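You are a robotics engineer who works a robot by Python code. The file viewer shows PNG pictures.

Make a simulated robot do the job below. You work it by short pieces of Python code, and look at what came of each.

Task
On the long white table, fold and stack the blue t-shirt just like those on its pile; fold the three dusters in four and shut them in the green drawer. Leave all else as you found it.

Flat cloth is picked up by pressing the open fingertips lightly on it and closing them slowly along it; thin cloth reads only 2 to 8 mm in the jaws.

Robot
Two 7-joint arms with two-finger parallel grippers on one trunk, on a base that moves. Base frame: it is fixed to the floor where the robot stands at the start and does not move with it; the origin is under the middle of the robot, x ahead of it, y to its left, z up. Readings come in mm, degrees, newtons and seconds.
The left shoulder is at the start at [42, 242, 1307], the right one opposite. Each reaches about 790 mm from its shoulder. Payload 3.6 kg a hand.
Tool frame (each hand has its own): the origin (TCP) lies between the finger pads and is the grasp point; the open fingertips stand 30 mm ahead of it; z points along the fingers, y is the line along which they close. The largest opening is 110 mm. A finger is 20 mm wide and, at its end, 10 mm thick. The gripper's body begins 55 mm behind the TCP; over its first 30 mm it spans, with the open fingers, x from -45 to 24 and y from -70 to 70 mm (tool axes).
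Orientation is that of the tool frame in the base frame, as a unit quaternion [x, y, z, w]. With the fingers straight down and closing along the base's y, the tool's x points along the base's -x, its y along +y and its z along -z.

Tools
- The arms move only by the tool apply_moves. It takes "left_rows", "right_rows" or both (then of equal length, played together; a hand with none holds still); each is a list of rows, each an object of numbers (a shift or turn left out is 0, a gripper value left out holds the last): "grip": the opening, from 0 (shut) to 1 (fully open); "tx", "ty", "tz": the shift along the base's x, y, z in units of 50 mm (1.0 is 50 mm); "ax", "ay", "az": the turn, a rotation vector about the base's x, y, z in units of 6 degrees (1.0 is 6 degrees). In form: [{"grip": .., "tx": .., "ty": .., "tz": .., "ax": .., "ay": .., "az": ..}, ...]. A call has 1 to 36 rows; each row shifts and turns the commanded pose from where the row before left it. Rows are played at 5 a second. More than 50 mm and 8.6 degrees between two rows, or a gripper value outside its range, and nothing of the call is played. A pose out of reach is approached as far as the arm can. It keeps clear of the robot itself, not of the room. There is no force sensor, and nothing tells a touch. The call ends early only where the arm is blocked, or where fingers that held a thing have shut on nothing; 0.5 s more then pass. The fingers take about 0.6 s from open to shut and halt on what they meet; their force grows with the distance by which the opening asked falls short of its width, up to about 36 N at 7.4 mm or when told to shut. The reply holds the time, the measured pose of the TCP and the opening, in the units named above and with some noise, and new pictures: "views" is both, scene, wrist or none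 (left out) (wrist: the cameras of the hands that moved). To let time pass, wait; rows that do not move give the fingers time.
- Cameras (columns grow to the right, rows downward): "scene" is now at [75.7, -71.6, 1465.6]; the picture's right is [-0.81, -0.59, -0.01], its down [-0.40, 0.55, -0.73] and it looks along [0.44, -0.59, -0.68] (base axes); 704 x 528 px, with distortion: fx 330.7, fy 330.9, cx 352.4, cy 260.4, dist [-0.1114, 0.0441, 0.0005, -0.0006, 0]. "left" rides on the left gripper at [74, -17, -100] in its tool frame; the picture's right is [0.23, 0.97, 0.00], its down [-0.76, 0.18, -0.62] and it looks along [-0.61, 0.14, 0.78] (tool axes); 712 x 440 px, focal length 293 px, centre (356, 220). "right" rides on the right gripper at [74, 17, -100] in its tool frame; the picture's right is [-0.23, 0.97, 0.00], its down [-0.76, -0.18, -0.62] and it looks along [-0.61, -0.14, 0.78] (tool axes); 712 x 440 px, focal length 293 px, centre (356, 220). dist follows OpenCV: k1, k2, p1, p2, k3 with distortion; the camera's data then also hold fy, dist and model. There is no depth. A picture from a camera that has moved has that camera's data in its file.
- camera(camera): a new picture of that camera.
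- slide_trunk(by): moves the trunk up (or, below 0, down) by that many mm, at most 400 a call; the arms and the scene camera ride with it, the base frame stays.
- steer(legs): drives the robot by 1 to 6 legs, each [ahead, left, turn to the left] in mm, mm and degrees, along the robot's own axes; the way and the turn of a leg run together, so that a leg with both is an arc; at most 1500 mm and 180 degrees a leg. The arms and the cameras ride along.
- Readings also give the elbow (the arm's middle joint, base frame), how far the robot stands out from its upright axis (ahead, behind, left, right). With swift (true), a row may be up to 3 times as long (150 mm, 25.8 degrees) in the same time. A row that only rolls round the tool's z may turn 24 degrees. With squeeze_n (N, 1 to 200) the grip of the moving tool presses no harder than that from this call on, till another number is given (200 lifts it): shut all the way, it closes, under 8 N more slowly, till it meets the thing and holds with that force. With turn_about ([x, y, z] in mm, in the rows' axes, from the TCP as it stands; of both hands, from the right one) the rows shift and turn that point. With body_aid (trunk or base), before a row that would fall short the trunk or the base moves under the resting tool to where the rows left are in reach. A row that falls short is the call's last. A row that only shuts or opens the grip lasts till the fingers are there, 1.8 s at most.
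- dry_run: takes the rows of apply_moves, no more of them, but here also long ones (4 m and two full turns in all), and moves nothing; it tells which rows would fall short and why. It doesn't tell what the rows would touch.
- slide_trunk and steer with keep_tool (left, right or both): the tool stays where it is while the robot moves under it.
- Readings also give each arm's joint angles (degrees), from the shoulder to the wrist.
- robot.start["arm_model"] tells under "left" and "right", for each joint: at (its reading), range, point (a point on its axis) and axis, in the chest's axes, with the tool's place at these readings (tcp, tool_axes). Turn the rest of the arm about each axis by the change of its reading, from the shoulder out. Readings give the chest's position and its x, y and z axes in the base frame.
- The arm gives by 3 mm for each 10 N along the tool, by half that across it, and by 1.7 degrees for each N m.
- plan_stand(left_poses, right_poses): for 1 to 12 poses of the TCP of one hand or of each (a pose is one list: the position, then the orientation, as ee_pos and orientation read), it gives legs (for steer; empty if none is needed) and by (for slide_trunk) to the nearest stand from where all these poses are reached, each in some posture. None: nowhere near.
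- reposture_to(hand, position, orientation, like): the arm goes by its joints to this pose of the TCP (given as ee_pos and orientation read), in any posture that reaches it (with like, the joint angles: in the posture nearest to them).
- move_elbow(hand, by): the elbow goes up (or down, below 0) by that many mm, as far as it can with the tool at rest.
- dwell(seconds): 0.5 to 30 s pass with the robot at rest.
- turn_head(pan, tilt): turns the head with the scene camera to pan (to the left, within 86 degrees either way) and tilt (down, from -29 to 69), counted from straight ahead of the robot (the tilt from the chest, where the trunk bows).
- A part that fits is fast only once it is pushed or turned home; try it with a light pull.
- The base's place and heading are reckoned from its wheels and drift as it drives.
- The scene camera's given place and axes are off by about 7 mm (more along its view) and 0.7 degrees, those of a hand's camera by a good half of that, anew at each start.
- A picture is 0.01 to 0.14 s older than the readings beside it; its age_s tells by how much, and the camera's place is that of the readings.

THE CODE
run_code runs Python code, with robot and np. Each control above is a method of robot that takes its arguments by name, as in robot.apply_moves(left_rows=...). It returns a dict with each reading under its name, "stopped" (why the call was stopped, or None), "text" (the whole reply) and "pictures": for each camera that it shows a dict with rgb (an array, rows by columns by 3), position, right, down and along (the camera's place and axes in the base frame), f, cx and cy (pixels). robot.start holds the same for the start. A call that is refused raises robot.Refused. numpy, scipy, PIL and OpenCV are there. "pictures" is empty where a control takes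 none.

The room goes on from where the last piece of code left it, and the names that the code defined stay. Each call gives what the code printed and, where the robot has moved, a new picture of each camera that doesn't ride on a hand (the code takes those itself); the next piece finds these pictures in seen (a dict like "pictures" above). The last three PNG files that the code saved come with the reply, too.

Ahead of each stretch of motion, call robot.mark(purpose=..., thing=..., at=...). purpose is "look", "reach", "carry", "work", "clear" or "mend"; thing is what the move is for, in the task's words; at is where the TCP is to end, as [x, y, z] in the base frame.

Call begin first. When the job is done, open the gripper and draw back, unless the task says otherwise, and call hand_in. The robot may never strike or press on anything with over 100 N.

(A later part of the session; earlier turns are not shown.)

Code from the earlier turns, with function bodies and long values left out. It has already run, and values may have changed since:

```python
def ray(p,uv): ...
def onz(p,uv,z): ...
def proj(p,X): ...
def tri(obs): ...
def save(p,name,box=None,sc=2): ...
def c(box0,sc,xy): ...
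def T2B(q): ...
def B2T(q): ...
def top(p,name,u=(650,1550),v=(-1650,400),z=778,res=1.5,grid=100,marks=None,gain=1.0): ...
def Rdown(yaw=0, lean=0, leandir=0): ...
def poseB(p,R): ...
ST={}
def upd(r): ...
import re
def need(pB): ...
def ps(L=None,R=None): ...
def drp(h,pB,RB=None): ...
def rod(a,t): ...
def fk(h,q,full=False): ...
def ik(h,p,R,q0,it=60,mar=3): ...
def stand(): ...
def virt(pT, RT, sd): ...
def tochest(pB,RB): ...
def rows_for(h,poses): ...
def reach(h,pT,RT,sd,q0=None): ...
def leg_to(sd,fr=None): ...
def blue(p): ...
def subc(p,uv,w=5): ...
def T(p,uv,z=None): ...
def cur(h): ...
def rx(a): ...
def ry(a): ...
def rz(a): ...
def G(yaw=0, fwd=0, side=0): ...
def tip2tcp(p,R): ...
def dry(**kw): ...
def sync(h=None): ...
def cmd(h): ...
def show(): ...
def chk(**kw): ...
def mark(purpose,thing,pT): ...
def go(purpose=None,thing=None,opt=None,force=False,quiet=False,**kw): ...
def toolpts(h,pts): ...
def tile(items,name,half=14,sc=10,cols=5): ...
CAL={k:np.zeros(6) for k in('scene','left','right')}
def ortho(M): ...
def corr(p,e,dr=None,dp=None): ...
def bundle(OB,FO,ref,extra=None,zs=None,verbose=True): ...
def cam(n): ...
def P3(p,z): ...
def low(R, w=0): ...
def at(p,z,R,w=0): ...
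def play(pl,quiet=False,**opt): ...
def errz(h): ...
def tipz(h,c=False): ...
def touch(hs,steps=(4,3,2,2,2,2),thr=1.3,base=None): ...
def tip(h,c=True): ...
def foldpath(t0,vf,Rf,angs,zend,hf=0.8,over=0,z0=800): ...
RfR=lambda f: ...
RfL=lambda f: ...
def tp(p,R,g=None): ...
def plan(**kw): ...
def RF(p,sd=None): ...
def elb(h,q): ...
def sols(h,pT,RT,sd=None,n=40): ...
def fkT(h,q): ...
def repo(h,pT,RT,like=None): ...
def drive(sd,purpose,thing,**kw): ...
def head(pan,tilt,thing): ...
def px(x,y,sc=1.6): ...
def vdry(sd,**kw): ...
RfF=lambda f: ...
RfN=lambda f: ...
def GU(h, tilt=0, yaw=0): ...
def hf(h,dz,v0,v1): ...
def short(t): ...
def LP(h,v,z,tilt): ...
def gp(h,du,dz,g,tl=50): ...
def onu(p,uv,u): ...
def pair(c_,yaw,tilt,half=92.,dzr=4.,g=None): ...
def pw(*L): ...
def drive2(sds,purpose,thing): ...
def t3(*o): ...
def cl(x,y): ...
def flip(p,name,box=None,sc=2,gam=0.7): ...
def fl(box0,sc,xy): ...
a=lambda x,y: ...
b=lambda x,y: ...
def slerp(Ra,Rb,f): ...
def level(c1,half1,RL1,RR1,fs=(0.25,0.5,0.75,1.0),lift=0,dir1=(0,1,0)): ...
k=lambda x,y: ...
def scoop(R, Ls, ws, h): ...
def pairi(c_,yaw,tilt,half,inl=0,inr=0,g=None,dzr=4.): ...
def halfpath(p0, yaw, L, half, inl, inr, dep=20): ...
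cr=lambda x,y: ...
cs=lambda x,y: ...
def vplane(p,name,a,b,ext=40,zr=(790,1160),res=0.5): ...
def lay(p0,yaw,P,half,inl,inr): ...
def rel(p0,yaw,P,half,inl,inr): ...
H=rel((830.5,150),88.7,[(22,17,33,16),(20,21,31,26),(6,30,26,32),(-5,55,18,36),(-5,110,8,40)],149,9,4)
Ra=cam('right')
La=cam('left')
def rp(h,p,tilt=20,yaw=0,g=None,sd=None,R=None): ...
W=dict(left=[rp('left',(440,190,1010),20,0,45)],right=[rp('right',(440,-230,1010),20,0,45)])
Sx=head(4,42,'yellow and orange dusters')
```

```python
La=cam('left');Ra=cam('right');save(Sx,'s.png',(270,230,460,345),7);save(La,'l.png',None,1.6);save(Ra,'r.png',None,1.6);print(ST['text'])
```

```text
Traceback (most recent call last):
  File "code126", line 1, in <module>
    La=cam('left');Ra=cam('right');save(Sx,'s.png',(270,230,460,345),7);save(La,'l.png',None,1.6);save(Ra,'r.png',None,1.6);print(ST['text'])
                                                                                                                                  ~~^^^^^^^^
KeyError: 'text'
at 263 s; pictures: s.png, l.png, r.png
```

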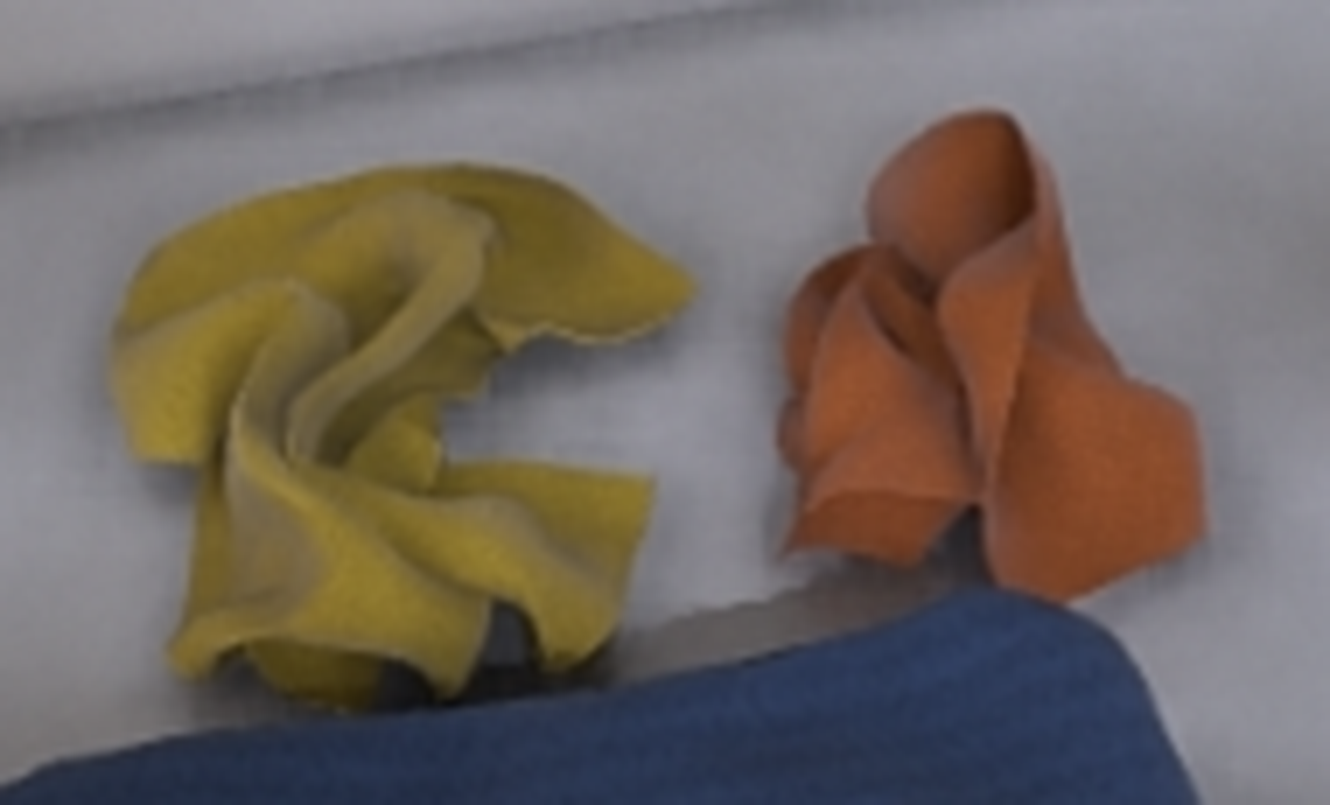

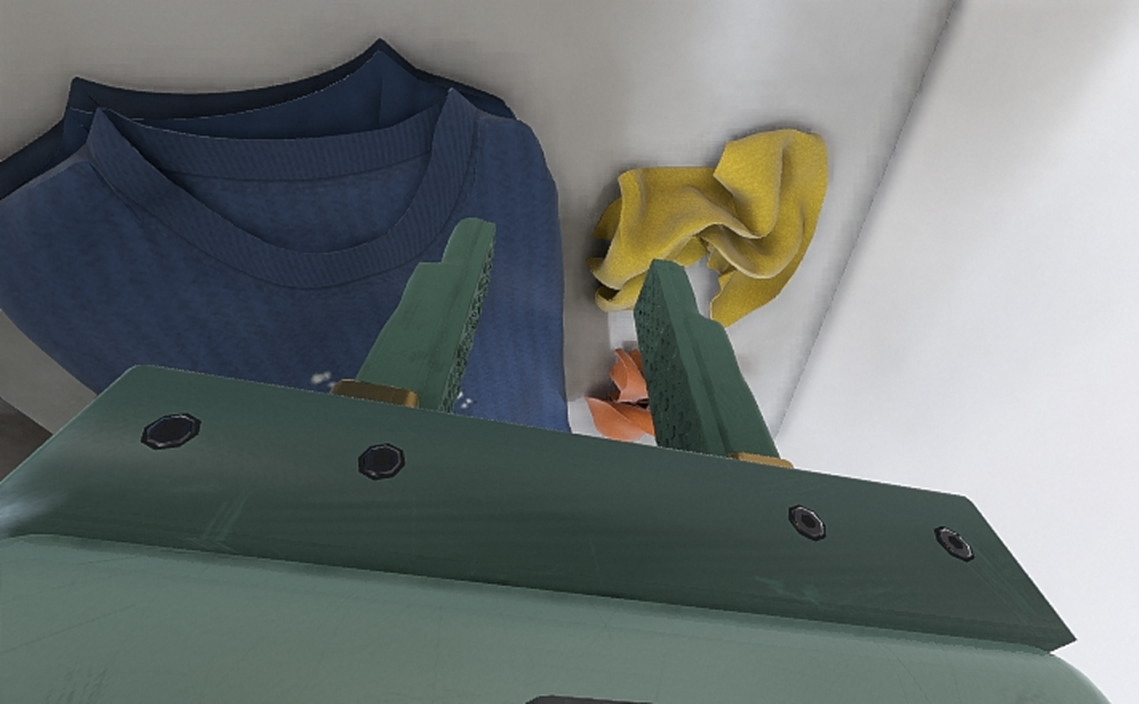

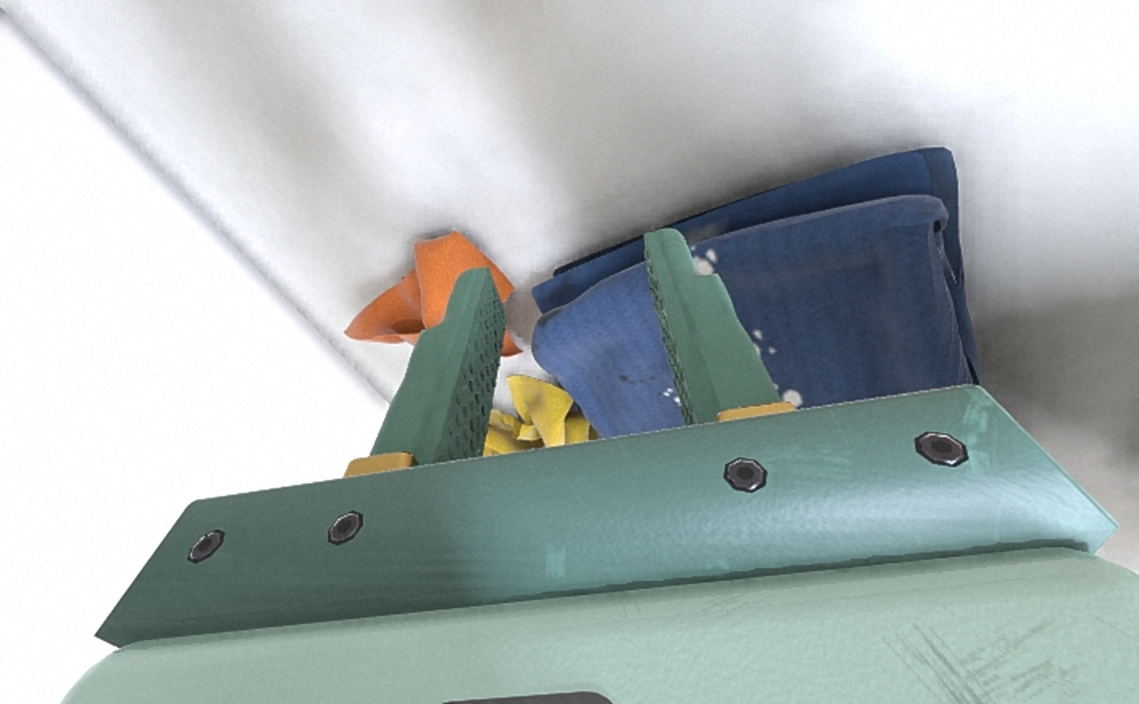

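```python
save(La,'l.png',(355,65,530,215),7);top(Sx,'t.png',u=(1050,1430),v=(-900,-450),z=803,res=0.4,grid=50,gain=1.4);
```

```text
at 263 s; pictures: l.png, t.png
```

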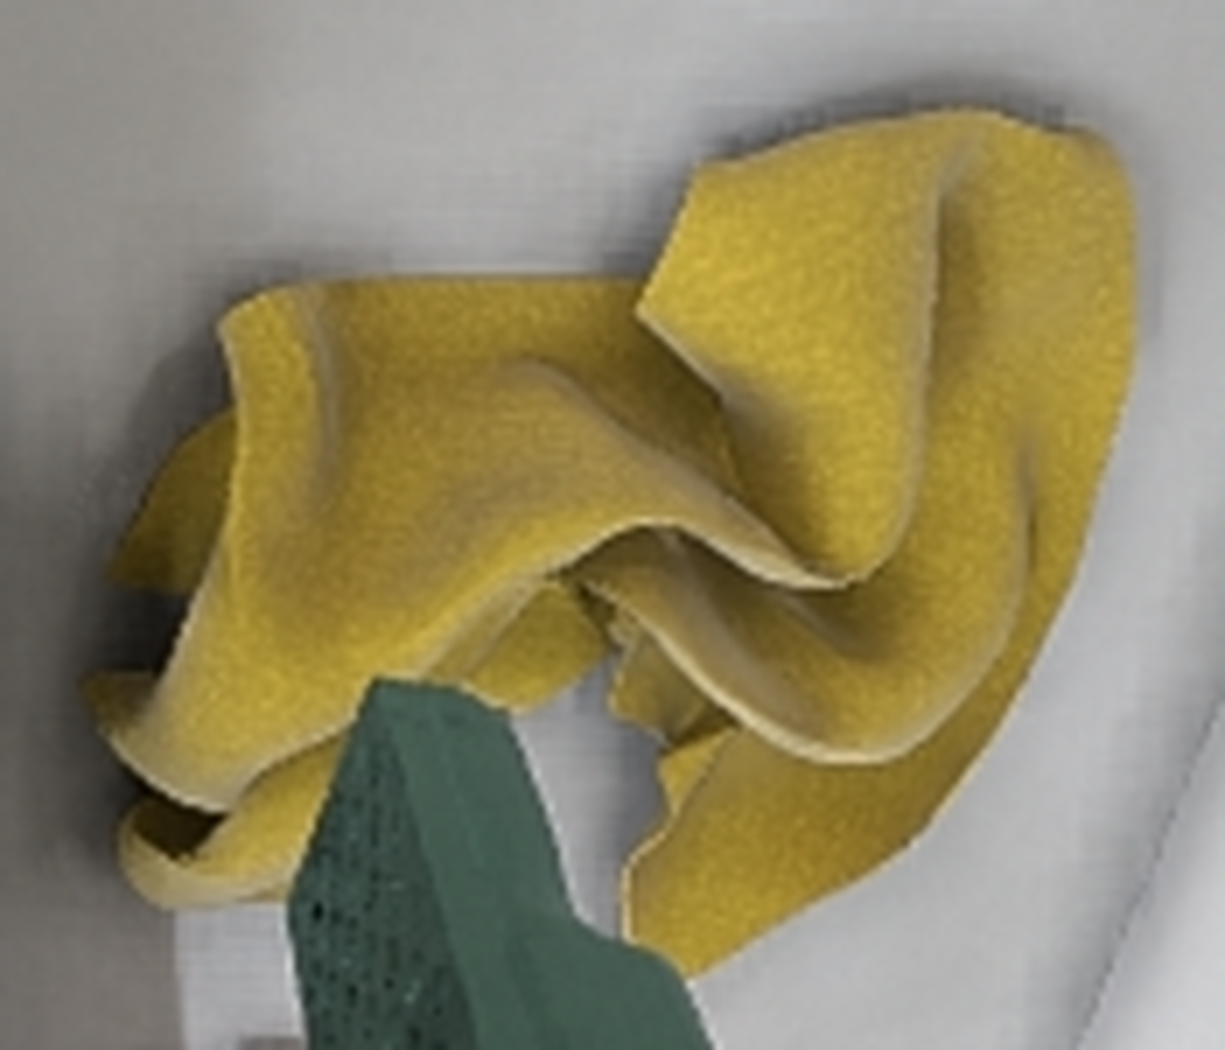

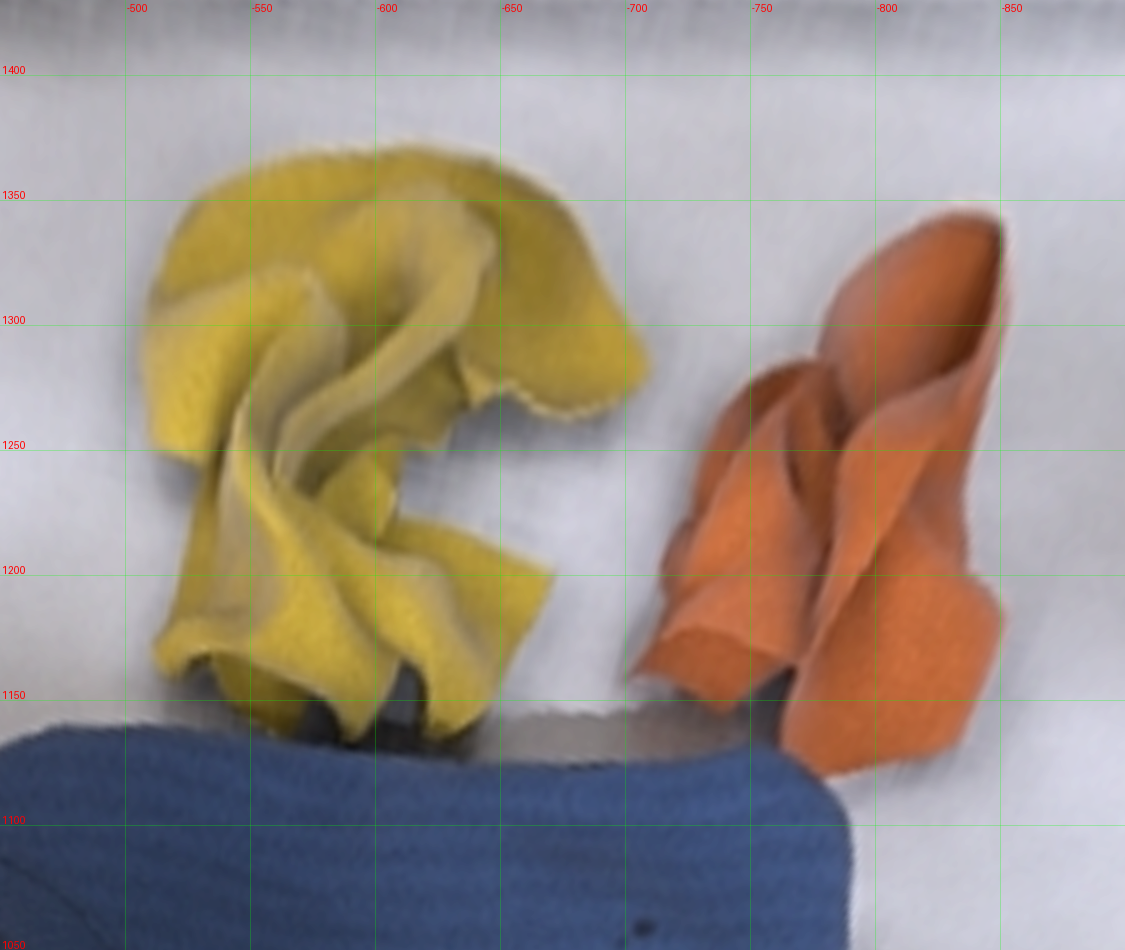

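```python
sd=(558,-450,-60)
R1=G(47+90-180,8)   # closing along 47 deg, camera on the near-left side
print(R1.apply([1,0,0]),R1.apply([0,1,0]),R1.apply([0,0,1]))
print(vdry(sd,left=[tp((1250,-660,905),R1),tp((1285,-695,800),R1)]))
def drive(sd,purpose,thing,**kw):
    lg=leg_to(sd);hand=RF(rz(-stand()[2]).apply(cur('right')[0]-np.r_[stand()[:2],0]),np.array(sd,float));mark(purpose,thing,hand)
    r=robot.steer(legs=[lg],**kw);global LT;LT=r['text'];r=upd(r);sync()
    print([l for l in LT.split('\n') if not re.match(r'(time|left_|right_|trunk travel|robot x|chest|head)',l)],r['stopped'],'stand',stand())
    return corr(r['pictures']['scene'],CAL['scene'])
Sx=drive(sd,'reach','yellow duster: far corner');print(LT)
```

```text
[-0.7  0.7 -0.1] [0.7 0.7 0. ] [ 0.1 -0.1 -1. ]
every row is in reach
['stands out: [470.0, 310.0, 530.0, 570.0]'] None stand [ 557.6 -454.2  -59.7]
time: 265.4
left_ee_pos: [778.2, -894.0, 1037.6]
left_orientation: [0.971, 0.164, 0.028, 0.17]
left_gripper_width: 45.1
left_joint angles: [113.8, 52.0, -107.3, 132.1, 101.4, -90.8, 19.3]
left_elbow: [994.1, -651.0, 1260.8]
right_ee_pos: [380.0, -1032.3, 1037.5]
right_orientation: [-0.167, 0.971, -0.17, 0.029]
right_gripper_width: 45.8
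right_joint angles: [114.2, 57.6, -106.9, 132.9, 102.4, -92.3, 14.4]
right_elbow: [79.1, -946.0, 1255.9]
trunk travel left (down, up): [-324.0, 439.0]
robot x, y, heading: [460.7, -552.3, -70.7]
stands out: [470.0, 310.0, 530.0, 570.0]
chest position: [466.6, -601.2, 1212.5]
chest axes: [[0.3283, -0.9352, -0.1325], [0.9439, 0.3301, 0.0088], [0.0355, -0.128, 0.9911]]
head pan, tilt: [3.9, 41.9]
at 265 s; pictures: scene
```

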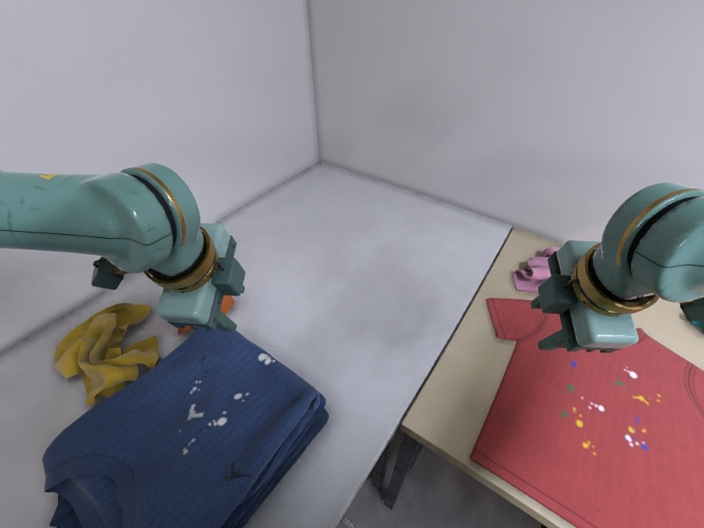

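```python
go('reach','yellow duster: far corner',left=[tp((1270,-680,880),R1,36)])
La=cam('left');save(La,'l.png',None,1.9);Sy=head(38,42,'yellow duster');save(Sy,'s.png',(230,180,480,380),4.5)
```

```text
left at [1266.7 -675.7  910.8] err [-0.2  1.4  1.1] ang 0.2 w 36.1 q [  95   59 -109   65  116  -73   43] elb [1109. -415. 1190.]
right at [ 569.6 -940.8 1037.6] err [-0.4  0.   0.1] ang 0.1 w 45.8 q [ 114   58 -107  133  102  -92   14] elb [ 258. -914. 1256.]
at 271 s; pictures: scene, l.png, s.png
```

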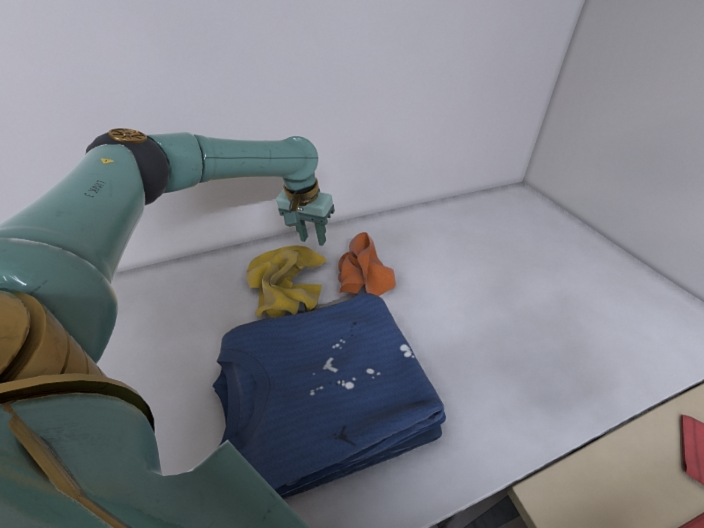

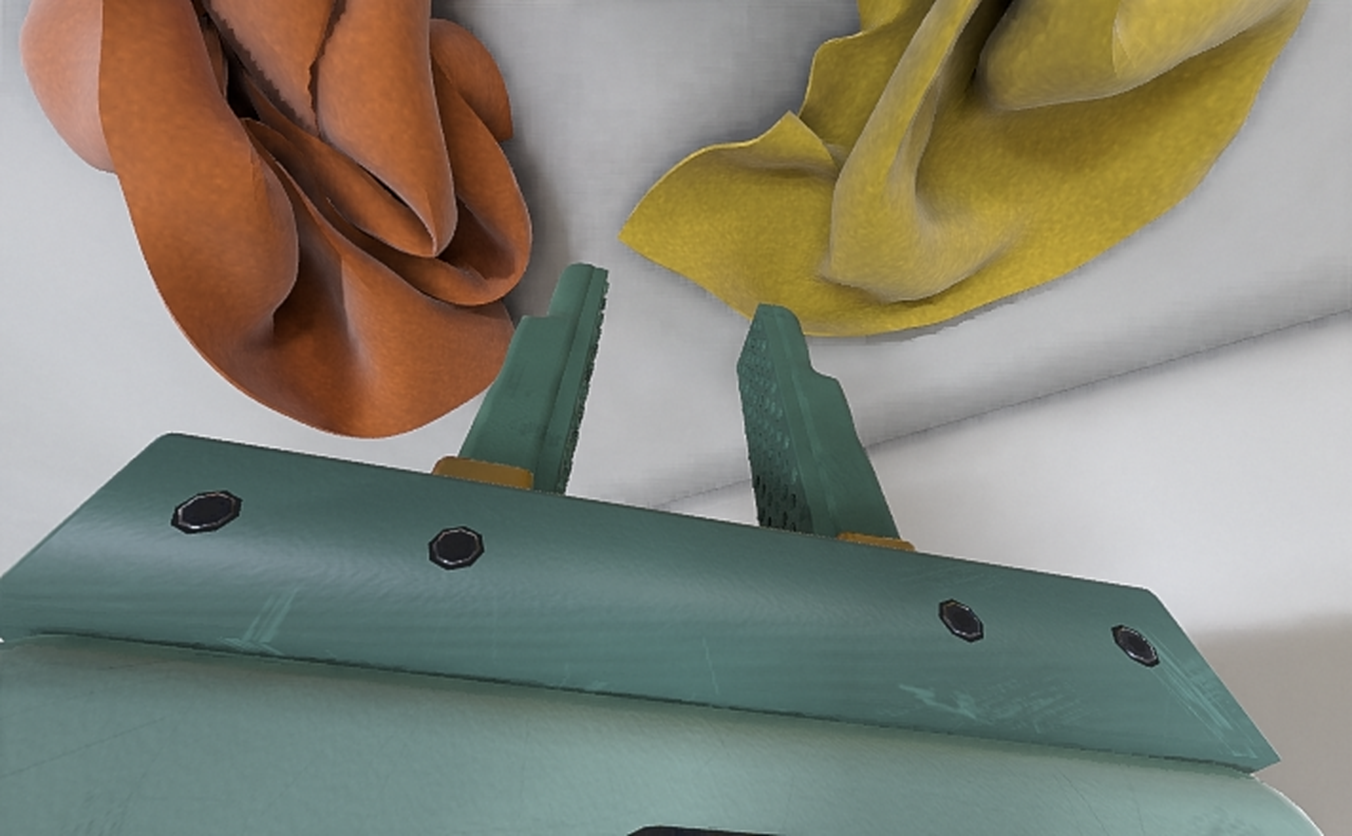

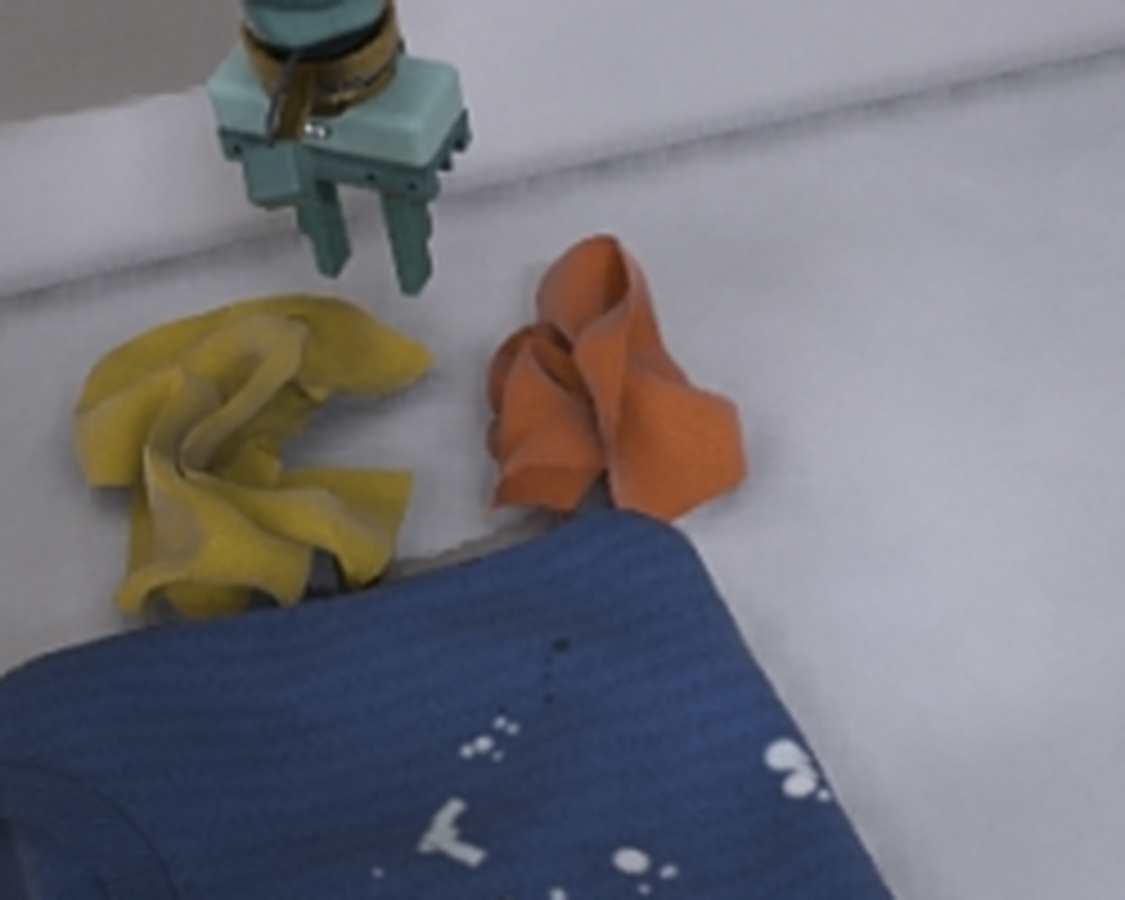

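```python
k=lambda x,y:c((0,0),1.9,(x,y));cs=lambda x,y:c((230,180),4.5,(x,y))
print('Y1',t3((La,k(619,238)),(Sy,cs(436,362))),T(La,k(619,238),800),T(Sy,cs(436,362),800))
print('hem',t3((La,k(700,150)),(Sy,cs(372,393))),'kink',t3((La,k(790,112)),(Sy,cs(318,402))))
print('side',T(La,k(690,280),800),T(La,k(750,318),800),T(La,k(850,336),800))
print('Y2',T(Sy,cs(412,473),800))
top(La,'t.png',u=(1200,1400),v=(-800,-560),z=800,res=0.25,grid=20);
```

```text
Y1 (array([1274., -710.,  806.]), [0.8, 0.8]) [1276.  -711.1  800. ] [1280.5 -712.   800. ]
hem (array([1260., -668.,  809.]), [1.2, 1.2]) kink (array([1263., -638.,  810.]), [1.2, 1.2])
side [1305.6 -696.1  800. ] [1334.6 -682.6  800. ] [1364.6 -648.1  800. ]
Y2 [1201.9 -673.8  800. ]
at 271 s; pictures: t.png
```

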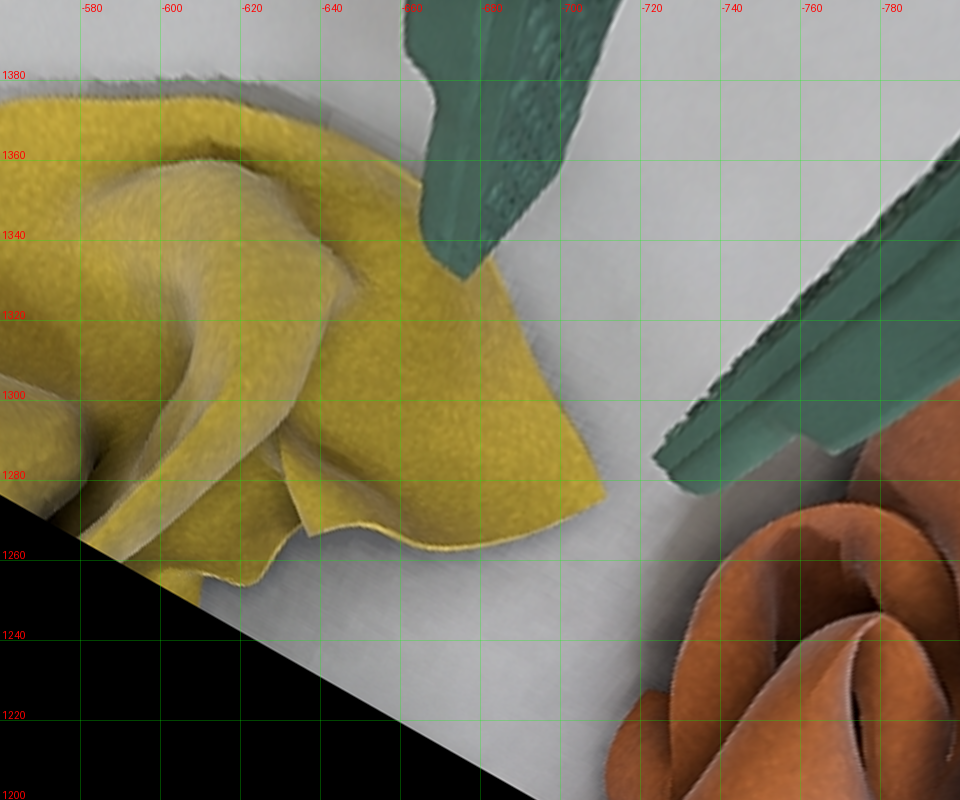

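```python
R1=G(-43,4)
cen=np.array([1288,-684.5])
go(left=[(at(cen,850,R1),R1,35),(at(cen,808,R1),R1,35)],step=25,quiet=True)
touch(['left'],steps=(4,3,2,2,2))
La=cam('left');save(La,'l.png',(200,20,520,260),3.5)
```

```text
{'left': ('cmd 804.0', 'meas 804.4', 'lag 0.4')}
{'left': ('cmd 801.0', 'meas 801.6', 'lag 0.6')}
{'left': ('cmd 799.0', 'meas 799.3', 'lag 0.3')}
{'left': ('cmd 797.0', 'meas 798.1', 'lag 1.1')}
{'left': ('cmd 795.0', 'meas 798.1', 'lag 3.1')}
at 276 s; pictures: scene, l.png
```

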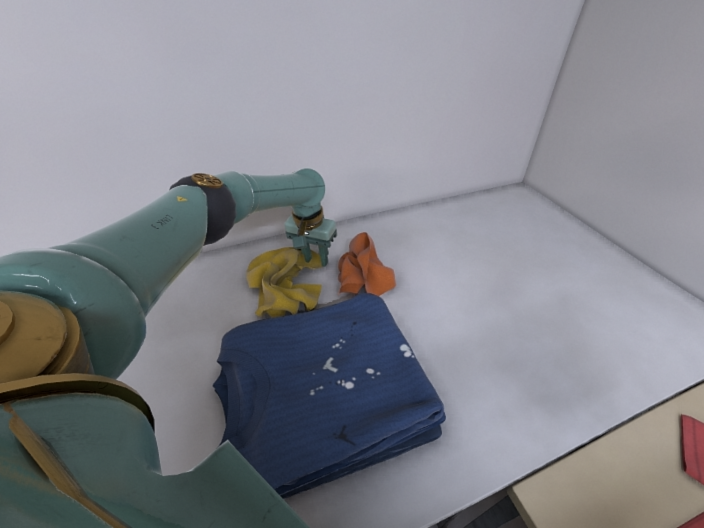

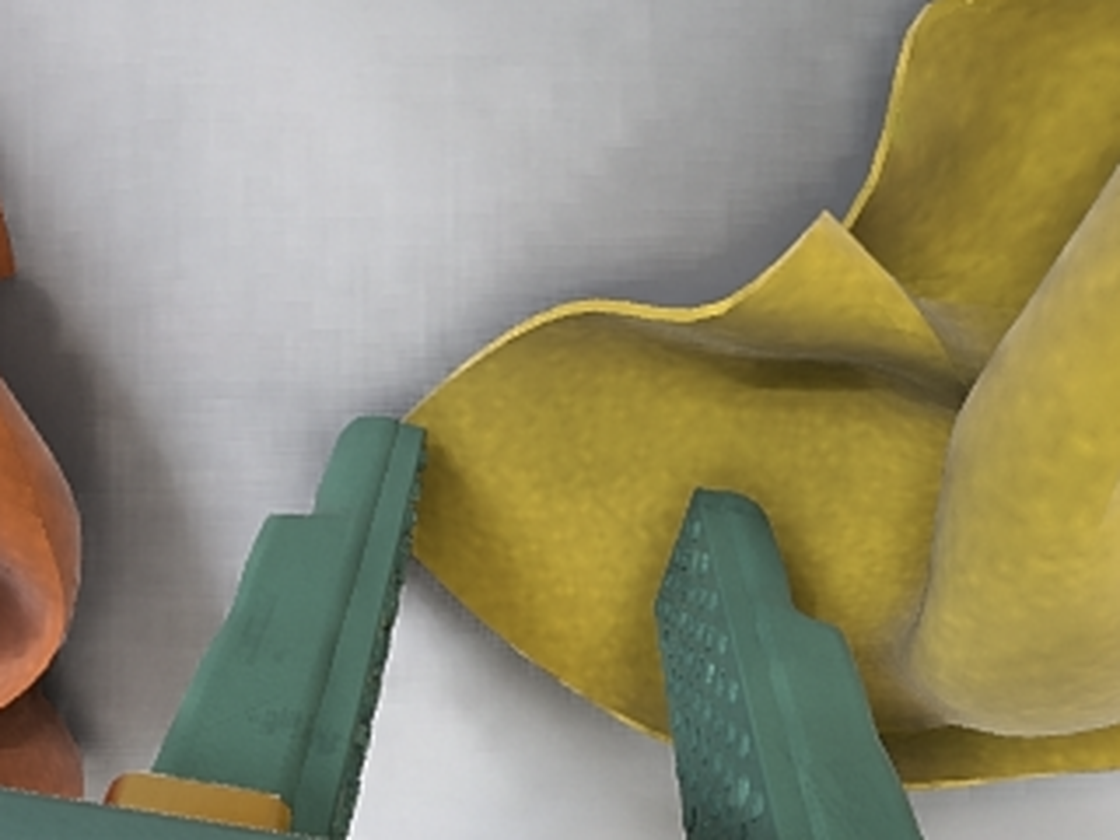

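```python
def pinch(h,w0,dirv,dz=1.0,n=7,frac=1.0):
    p,R=cmd(h)[:2];e=np.array([np.cos(np.radians(dirv)),np.sin(np.radians(dirv)),0])
    W=[(p+e*frac*(w0-w)/2+[0,0,dz],R,w) for w in np.linspace(w0,0,n+1)[1:]]
    W[-1]=(W[-1][0]-e*1.0,R,0);W.append(W[-1])
    play(plan(**{h:W},nmin=len(W),ease=False) if 0 else plan(**{h:W},nmin=len(W)),False)
mark('reach','yellow duster: far corner',cur('left')[0])
pinch('left',35,47)
p,R=cmd('left')[:2]
go('carry','yellow duster',left=[(p+[0,4,35],R,None)],step=15)
La=cam('left');save(La,'l.png',(200,20,520,260),3.5)
```

```text
left at [1296.6 -669.8  828.8] err [-1.1  1.2  2.2] ang 0.4 w 1.2 q [  78   44 -101   31  125  -73   22] elb [1082. -484. 1124.]
right at [ 569.1 -940.8 1037.9] err [-0.9  0.   0.4] ang 0.2 w 45.8 q [ 114   58 -107  133  102  -92   14] elb [ 258. -914. 1256.]
left at [1296.7 -666.2  862.4] err [-1.   0.8  0.8] ang 0.4 w 0.9 q [  85   50 -107   41  125  -74   28] elb [1096. -461. 1153.]
right at [ 569.4 -941.  1037.9] err [-0.6 -0.2  0.4] ang 0.0 w 45.8 q [ 114   58 -107  133  102  -92   14] elb [ 258. -914. 1256.]
at 279 s; pictures: scene, l.png
```

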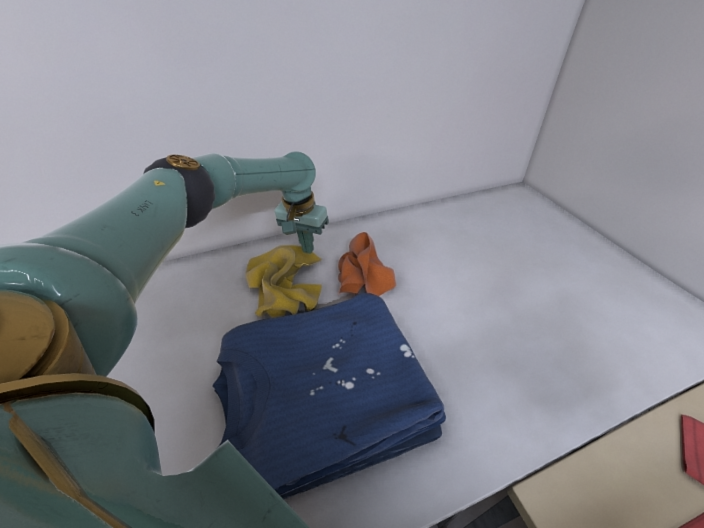

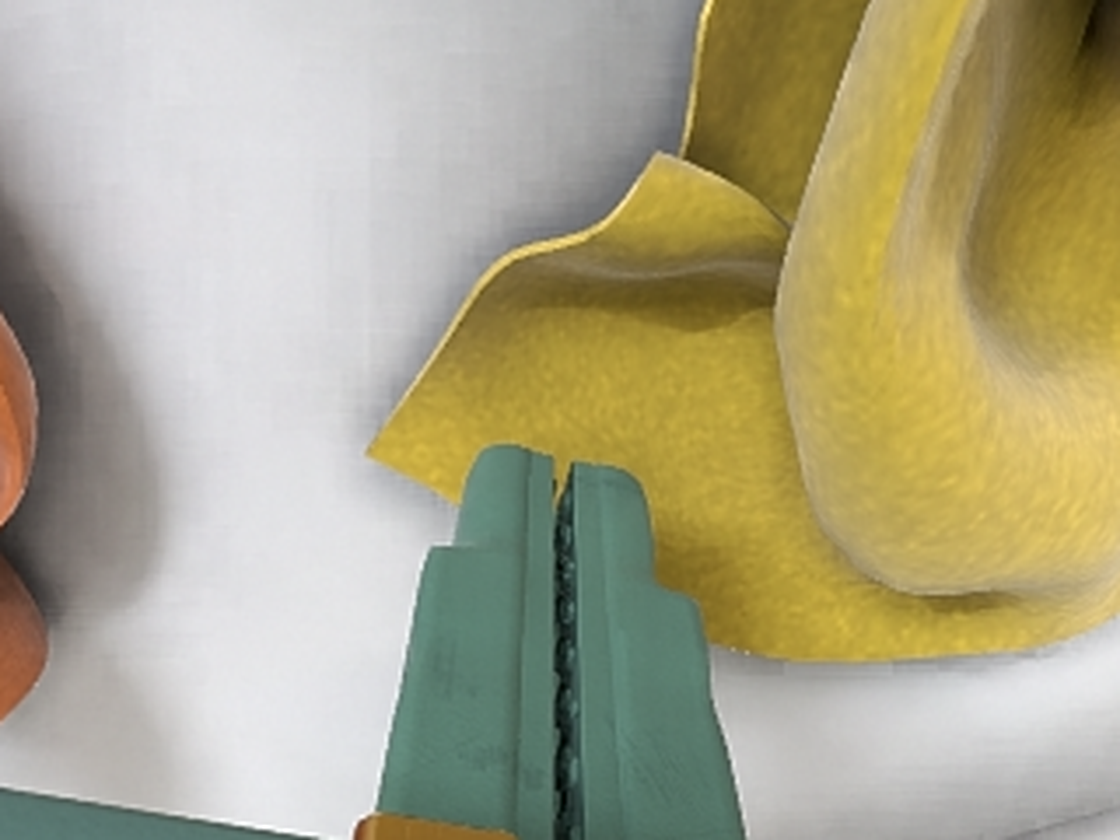

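```python
top(La,'t.png',u=(1220,1400),v=(-760,-580),z=801,res=0.2,grid=20);
k=lambda x,y:c((200,20),3.5,(x,y));print(T(La,k(368,452),802),T(La,k(500,262),806),T(La,k(460,505),801),T(La,k(730,648),801))
```

```text
[1289.3 -697.3  802. ] [1272.7 -661.2  806. ] [1305.8 -689.9  801. ] [1358.4 -661.5  801. ]
at 279 s; pictures: t.png
```

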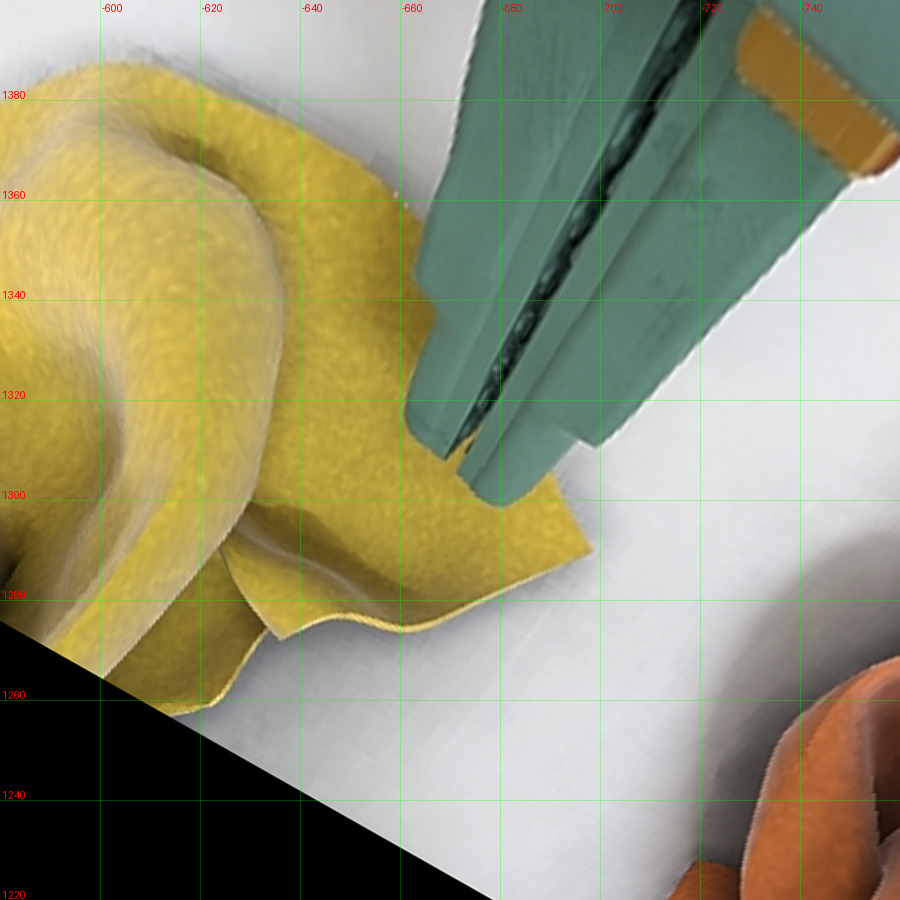

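```python
R1=G(-68,0)
cen=np.array([1288,-675.5])
go('mend','yellow duster: far corner',left=[(at(cen,826,R1),R1,42),(at(cen,803,R1),R1,42)],step=12,astep=7,quiet=True)
touch(['left'],steps=(4,2,2,2),thr=1.4)
La=cam('left');save(La,'l.png',(200,20,520,260),3.2)
e=np.array([np.cos(np.radians(22)),np.sin(np.radians(22)),0]);p,R=cmd('left')[:2]
play(plan(left=[(p+e*(42-w)/2,R,w) for w in(37,32,27,22,18)],nmin=5))
Lb=cam('left');save(Lb,'l2.png',(200,20,520,260),3.2)
```

```text
{'left': ('cmd 799.0', 'meas 800.2', 'lag 0.5')}
{'left': ('cmd 797.0', 'meas 798.7', 'lag 1.1')}
{'left': ('cmd 795.0', 'meas 798.5', 'lag 3.0')}
NOTE None ['left hand out of reach, approached as far as the arm can: row 4 (row 4: the arm is stretched; short by 4.0 mm and 0.0 degrees)']
left at [1293.  -671.4  828.9] err [0. 0. 0.] ang 0.0 w 19.3 q [ 76  34 -95  12 127 -82  -9] elb [1057. -528. 1109.]
right at [ 568.9 -940.5 1038.1] err [-1.1  0.3  0.6] ang 0.1 w 45.8 q [ 114   58 -107  133  102  -92   14] elb [ 258. -914. 1256.]
at 283 s; pictures: scene, l.png, l2.png
```

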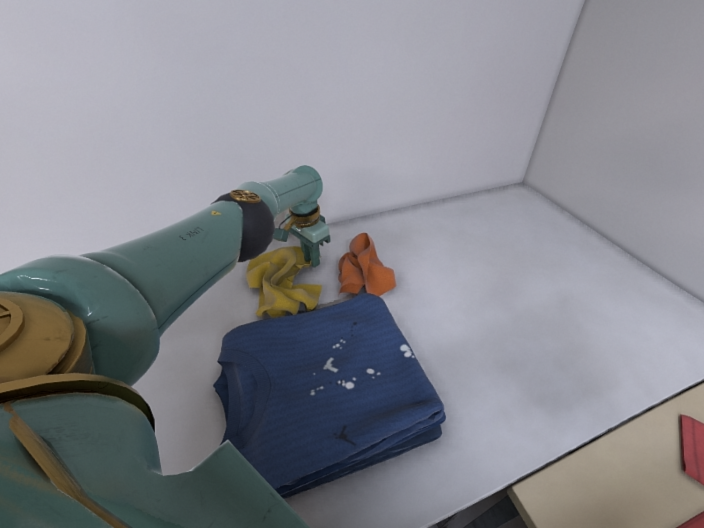

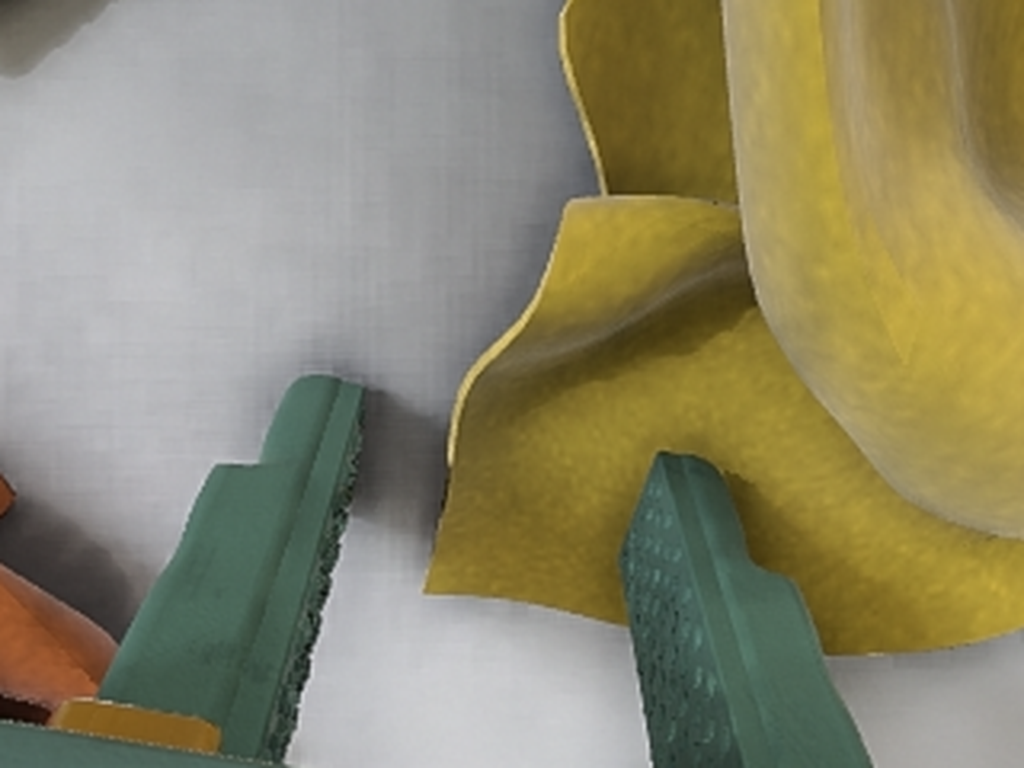

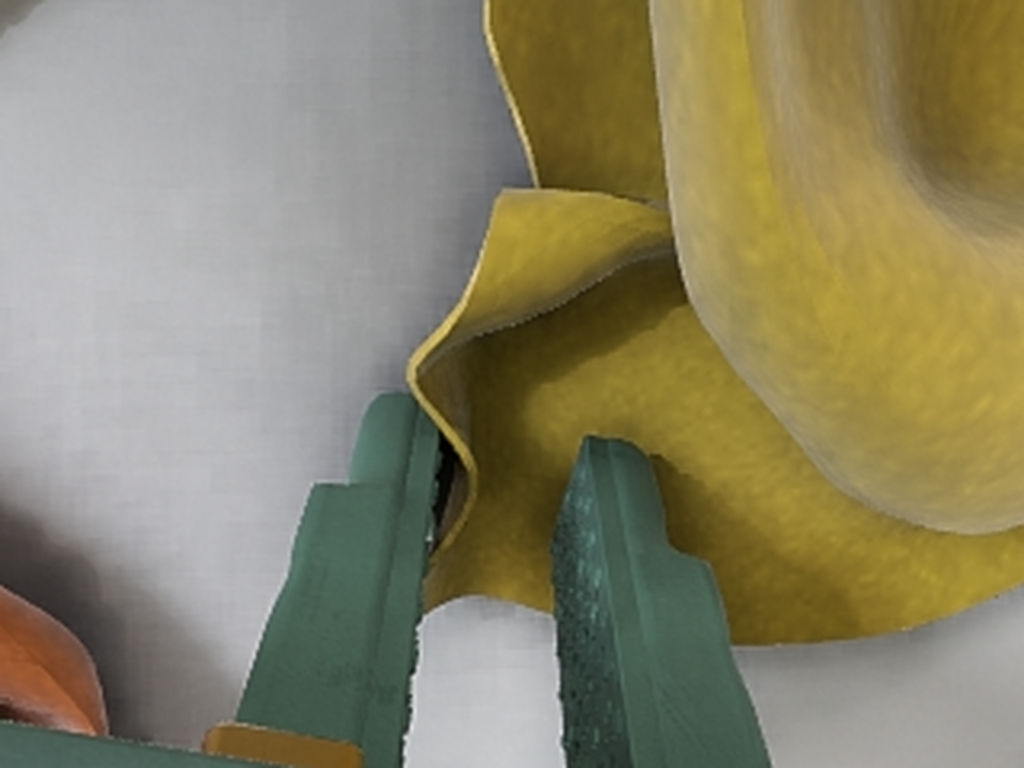

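```python
p,R=cmd('left')[:2]
play(plan(left=[(p+[-1,0,-1.5],R,14),(p+[-2,0,-1.5],R,7),(p+[-3,0,-1.5],R,0),(p+[-3,0,-1.5],R,0)],nmin=4),True)
go('carry','yellow duster',left=[(p+[-12,6,35],G(-68,6),None)],step=15)
La=cam('left');save(La,'l.png',(200,20,520,260),3.5)
```

```text
left at [1280.6 -664.8  861.7] err [-0.4  0.7 -2.2] ang 0.6 w 1.9 q [  83   55 -101   50  121  -73    6] elb [1102. -435. 1153.]
right at [ 569.4 -941.1 1037.8] err [-0.6 -0.3  0.3] ang 0.0 w 45.8 q [ 114   58 -107  133  103  -92   14] elb [ 258. -914. 1255.]
at 286 s; pictures: scene, l.png
```

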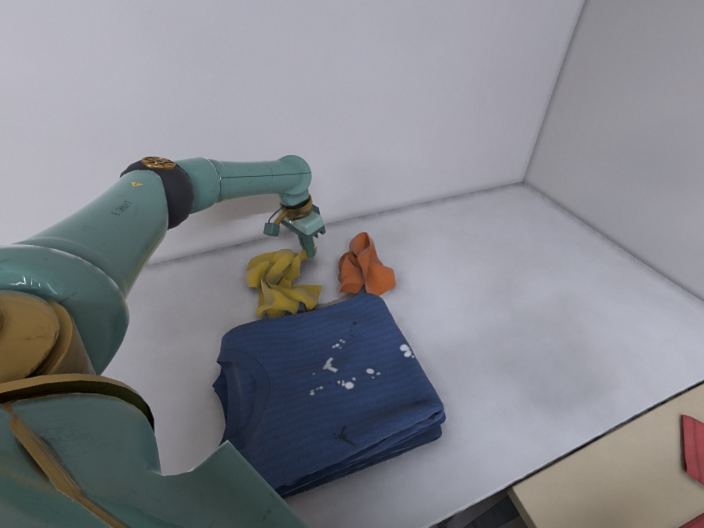

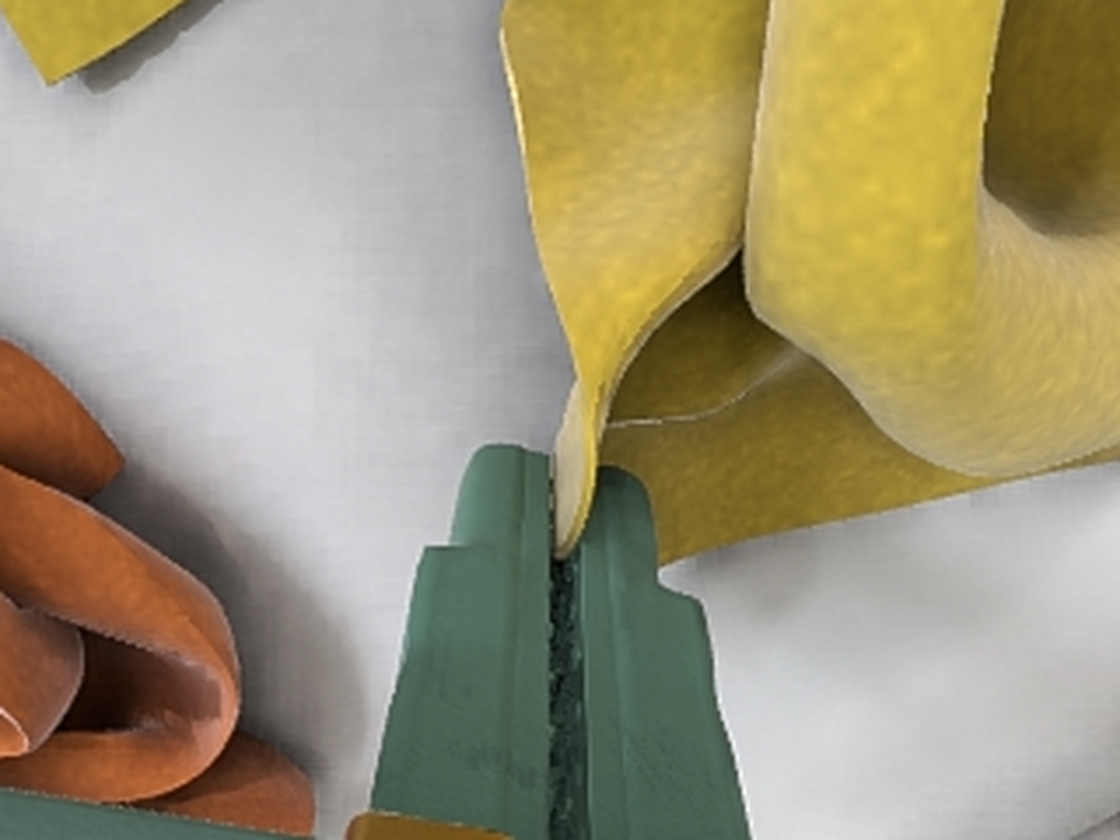

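```python
print(robot.start['arm_model']['left']['range'])
RA=G(-40,0);RB=ry(-8)*G(0);RC=ry(-18)*G(45)
W=[tp((1255,-625,890),RA),tp((1205,-560,930),RB),tp((1160,-515,945),RC)]
print(chk(left=W),vdry((560,-450,8),left=[W[-1]]))
go('carry','yellow duster',left=W,step=30)
Sx=cam('scene');save(Sx,'s.png',(180,160,460,380),4)
```

```text
[[-66.0, 170.0], [-23.0, 147.0], [-147.0, 147.0], [2.0, 144.0], [-164.0, 164.0], [-164.0, 164.0], [-172.0, 172.0]]
('every row is in reach', 17) left hand would fall short: row 1 (row 1: joint 2 at its end (1 is at the shoulder); short by 6.0 mm and 0.0 degrees; the last pose is in reach with the trunk moved by -150.0 mm; with body_aid the robot looks for a place from which the rows are in reach)
left at [1151.  -514.6  971. ] err [ 0.3  0.4 -2.5] ang 0.3 w 1.9 q [ 104   97 -109  125   93  -96  166] elb [1064. -220. 1199.]
right at [ 569.5 -940.9 1037.9] err [-0.5 -0.1  0.4] ang 0.0 w 45.8 q [ 114   58 -107  133  102  -92   14] elb [ 258. -914. 1256.]
at 290 s; pictures: scene, s.png
```

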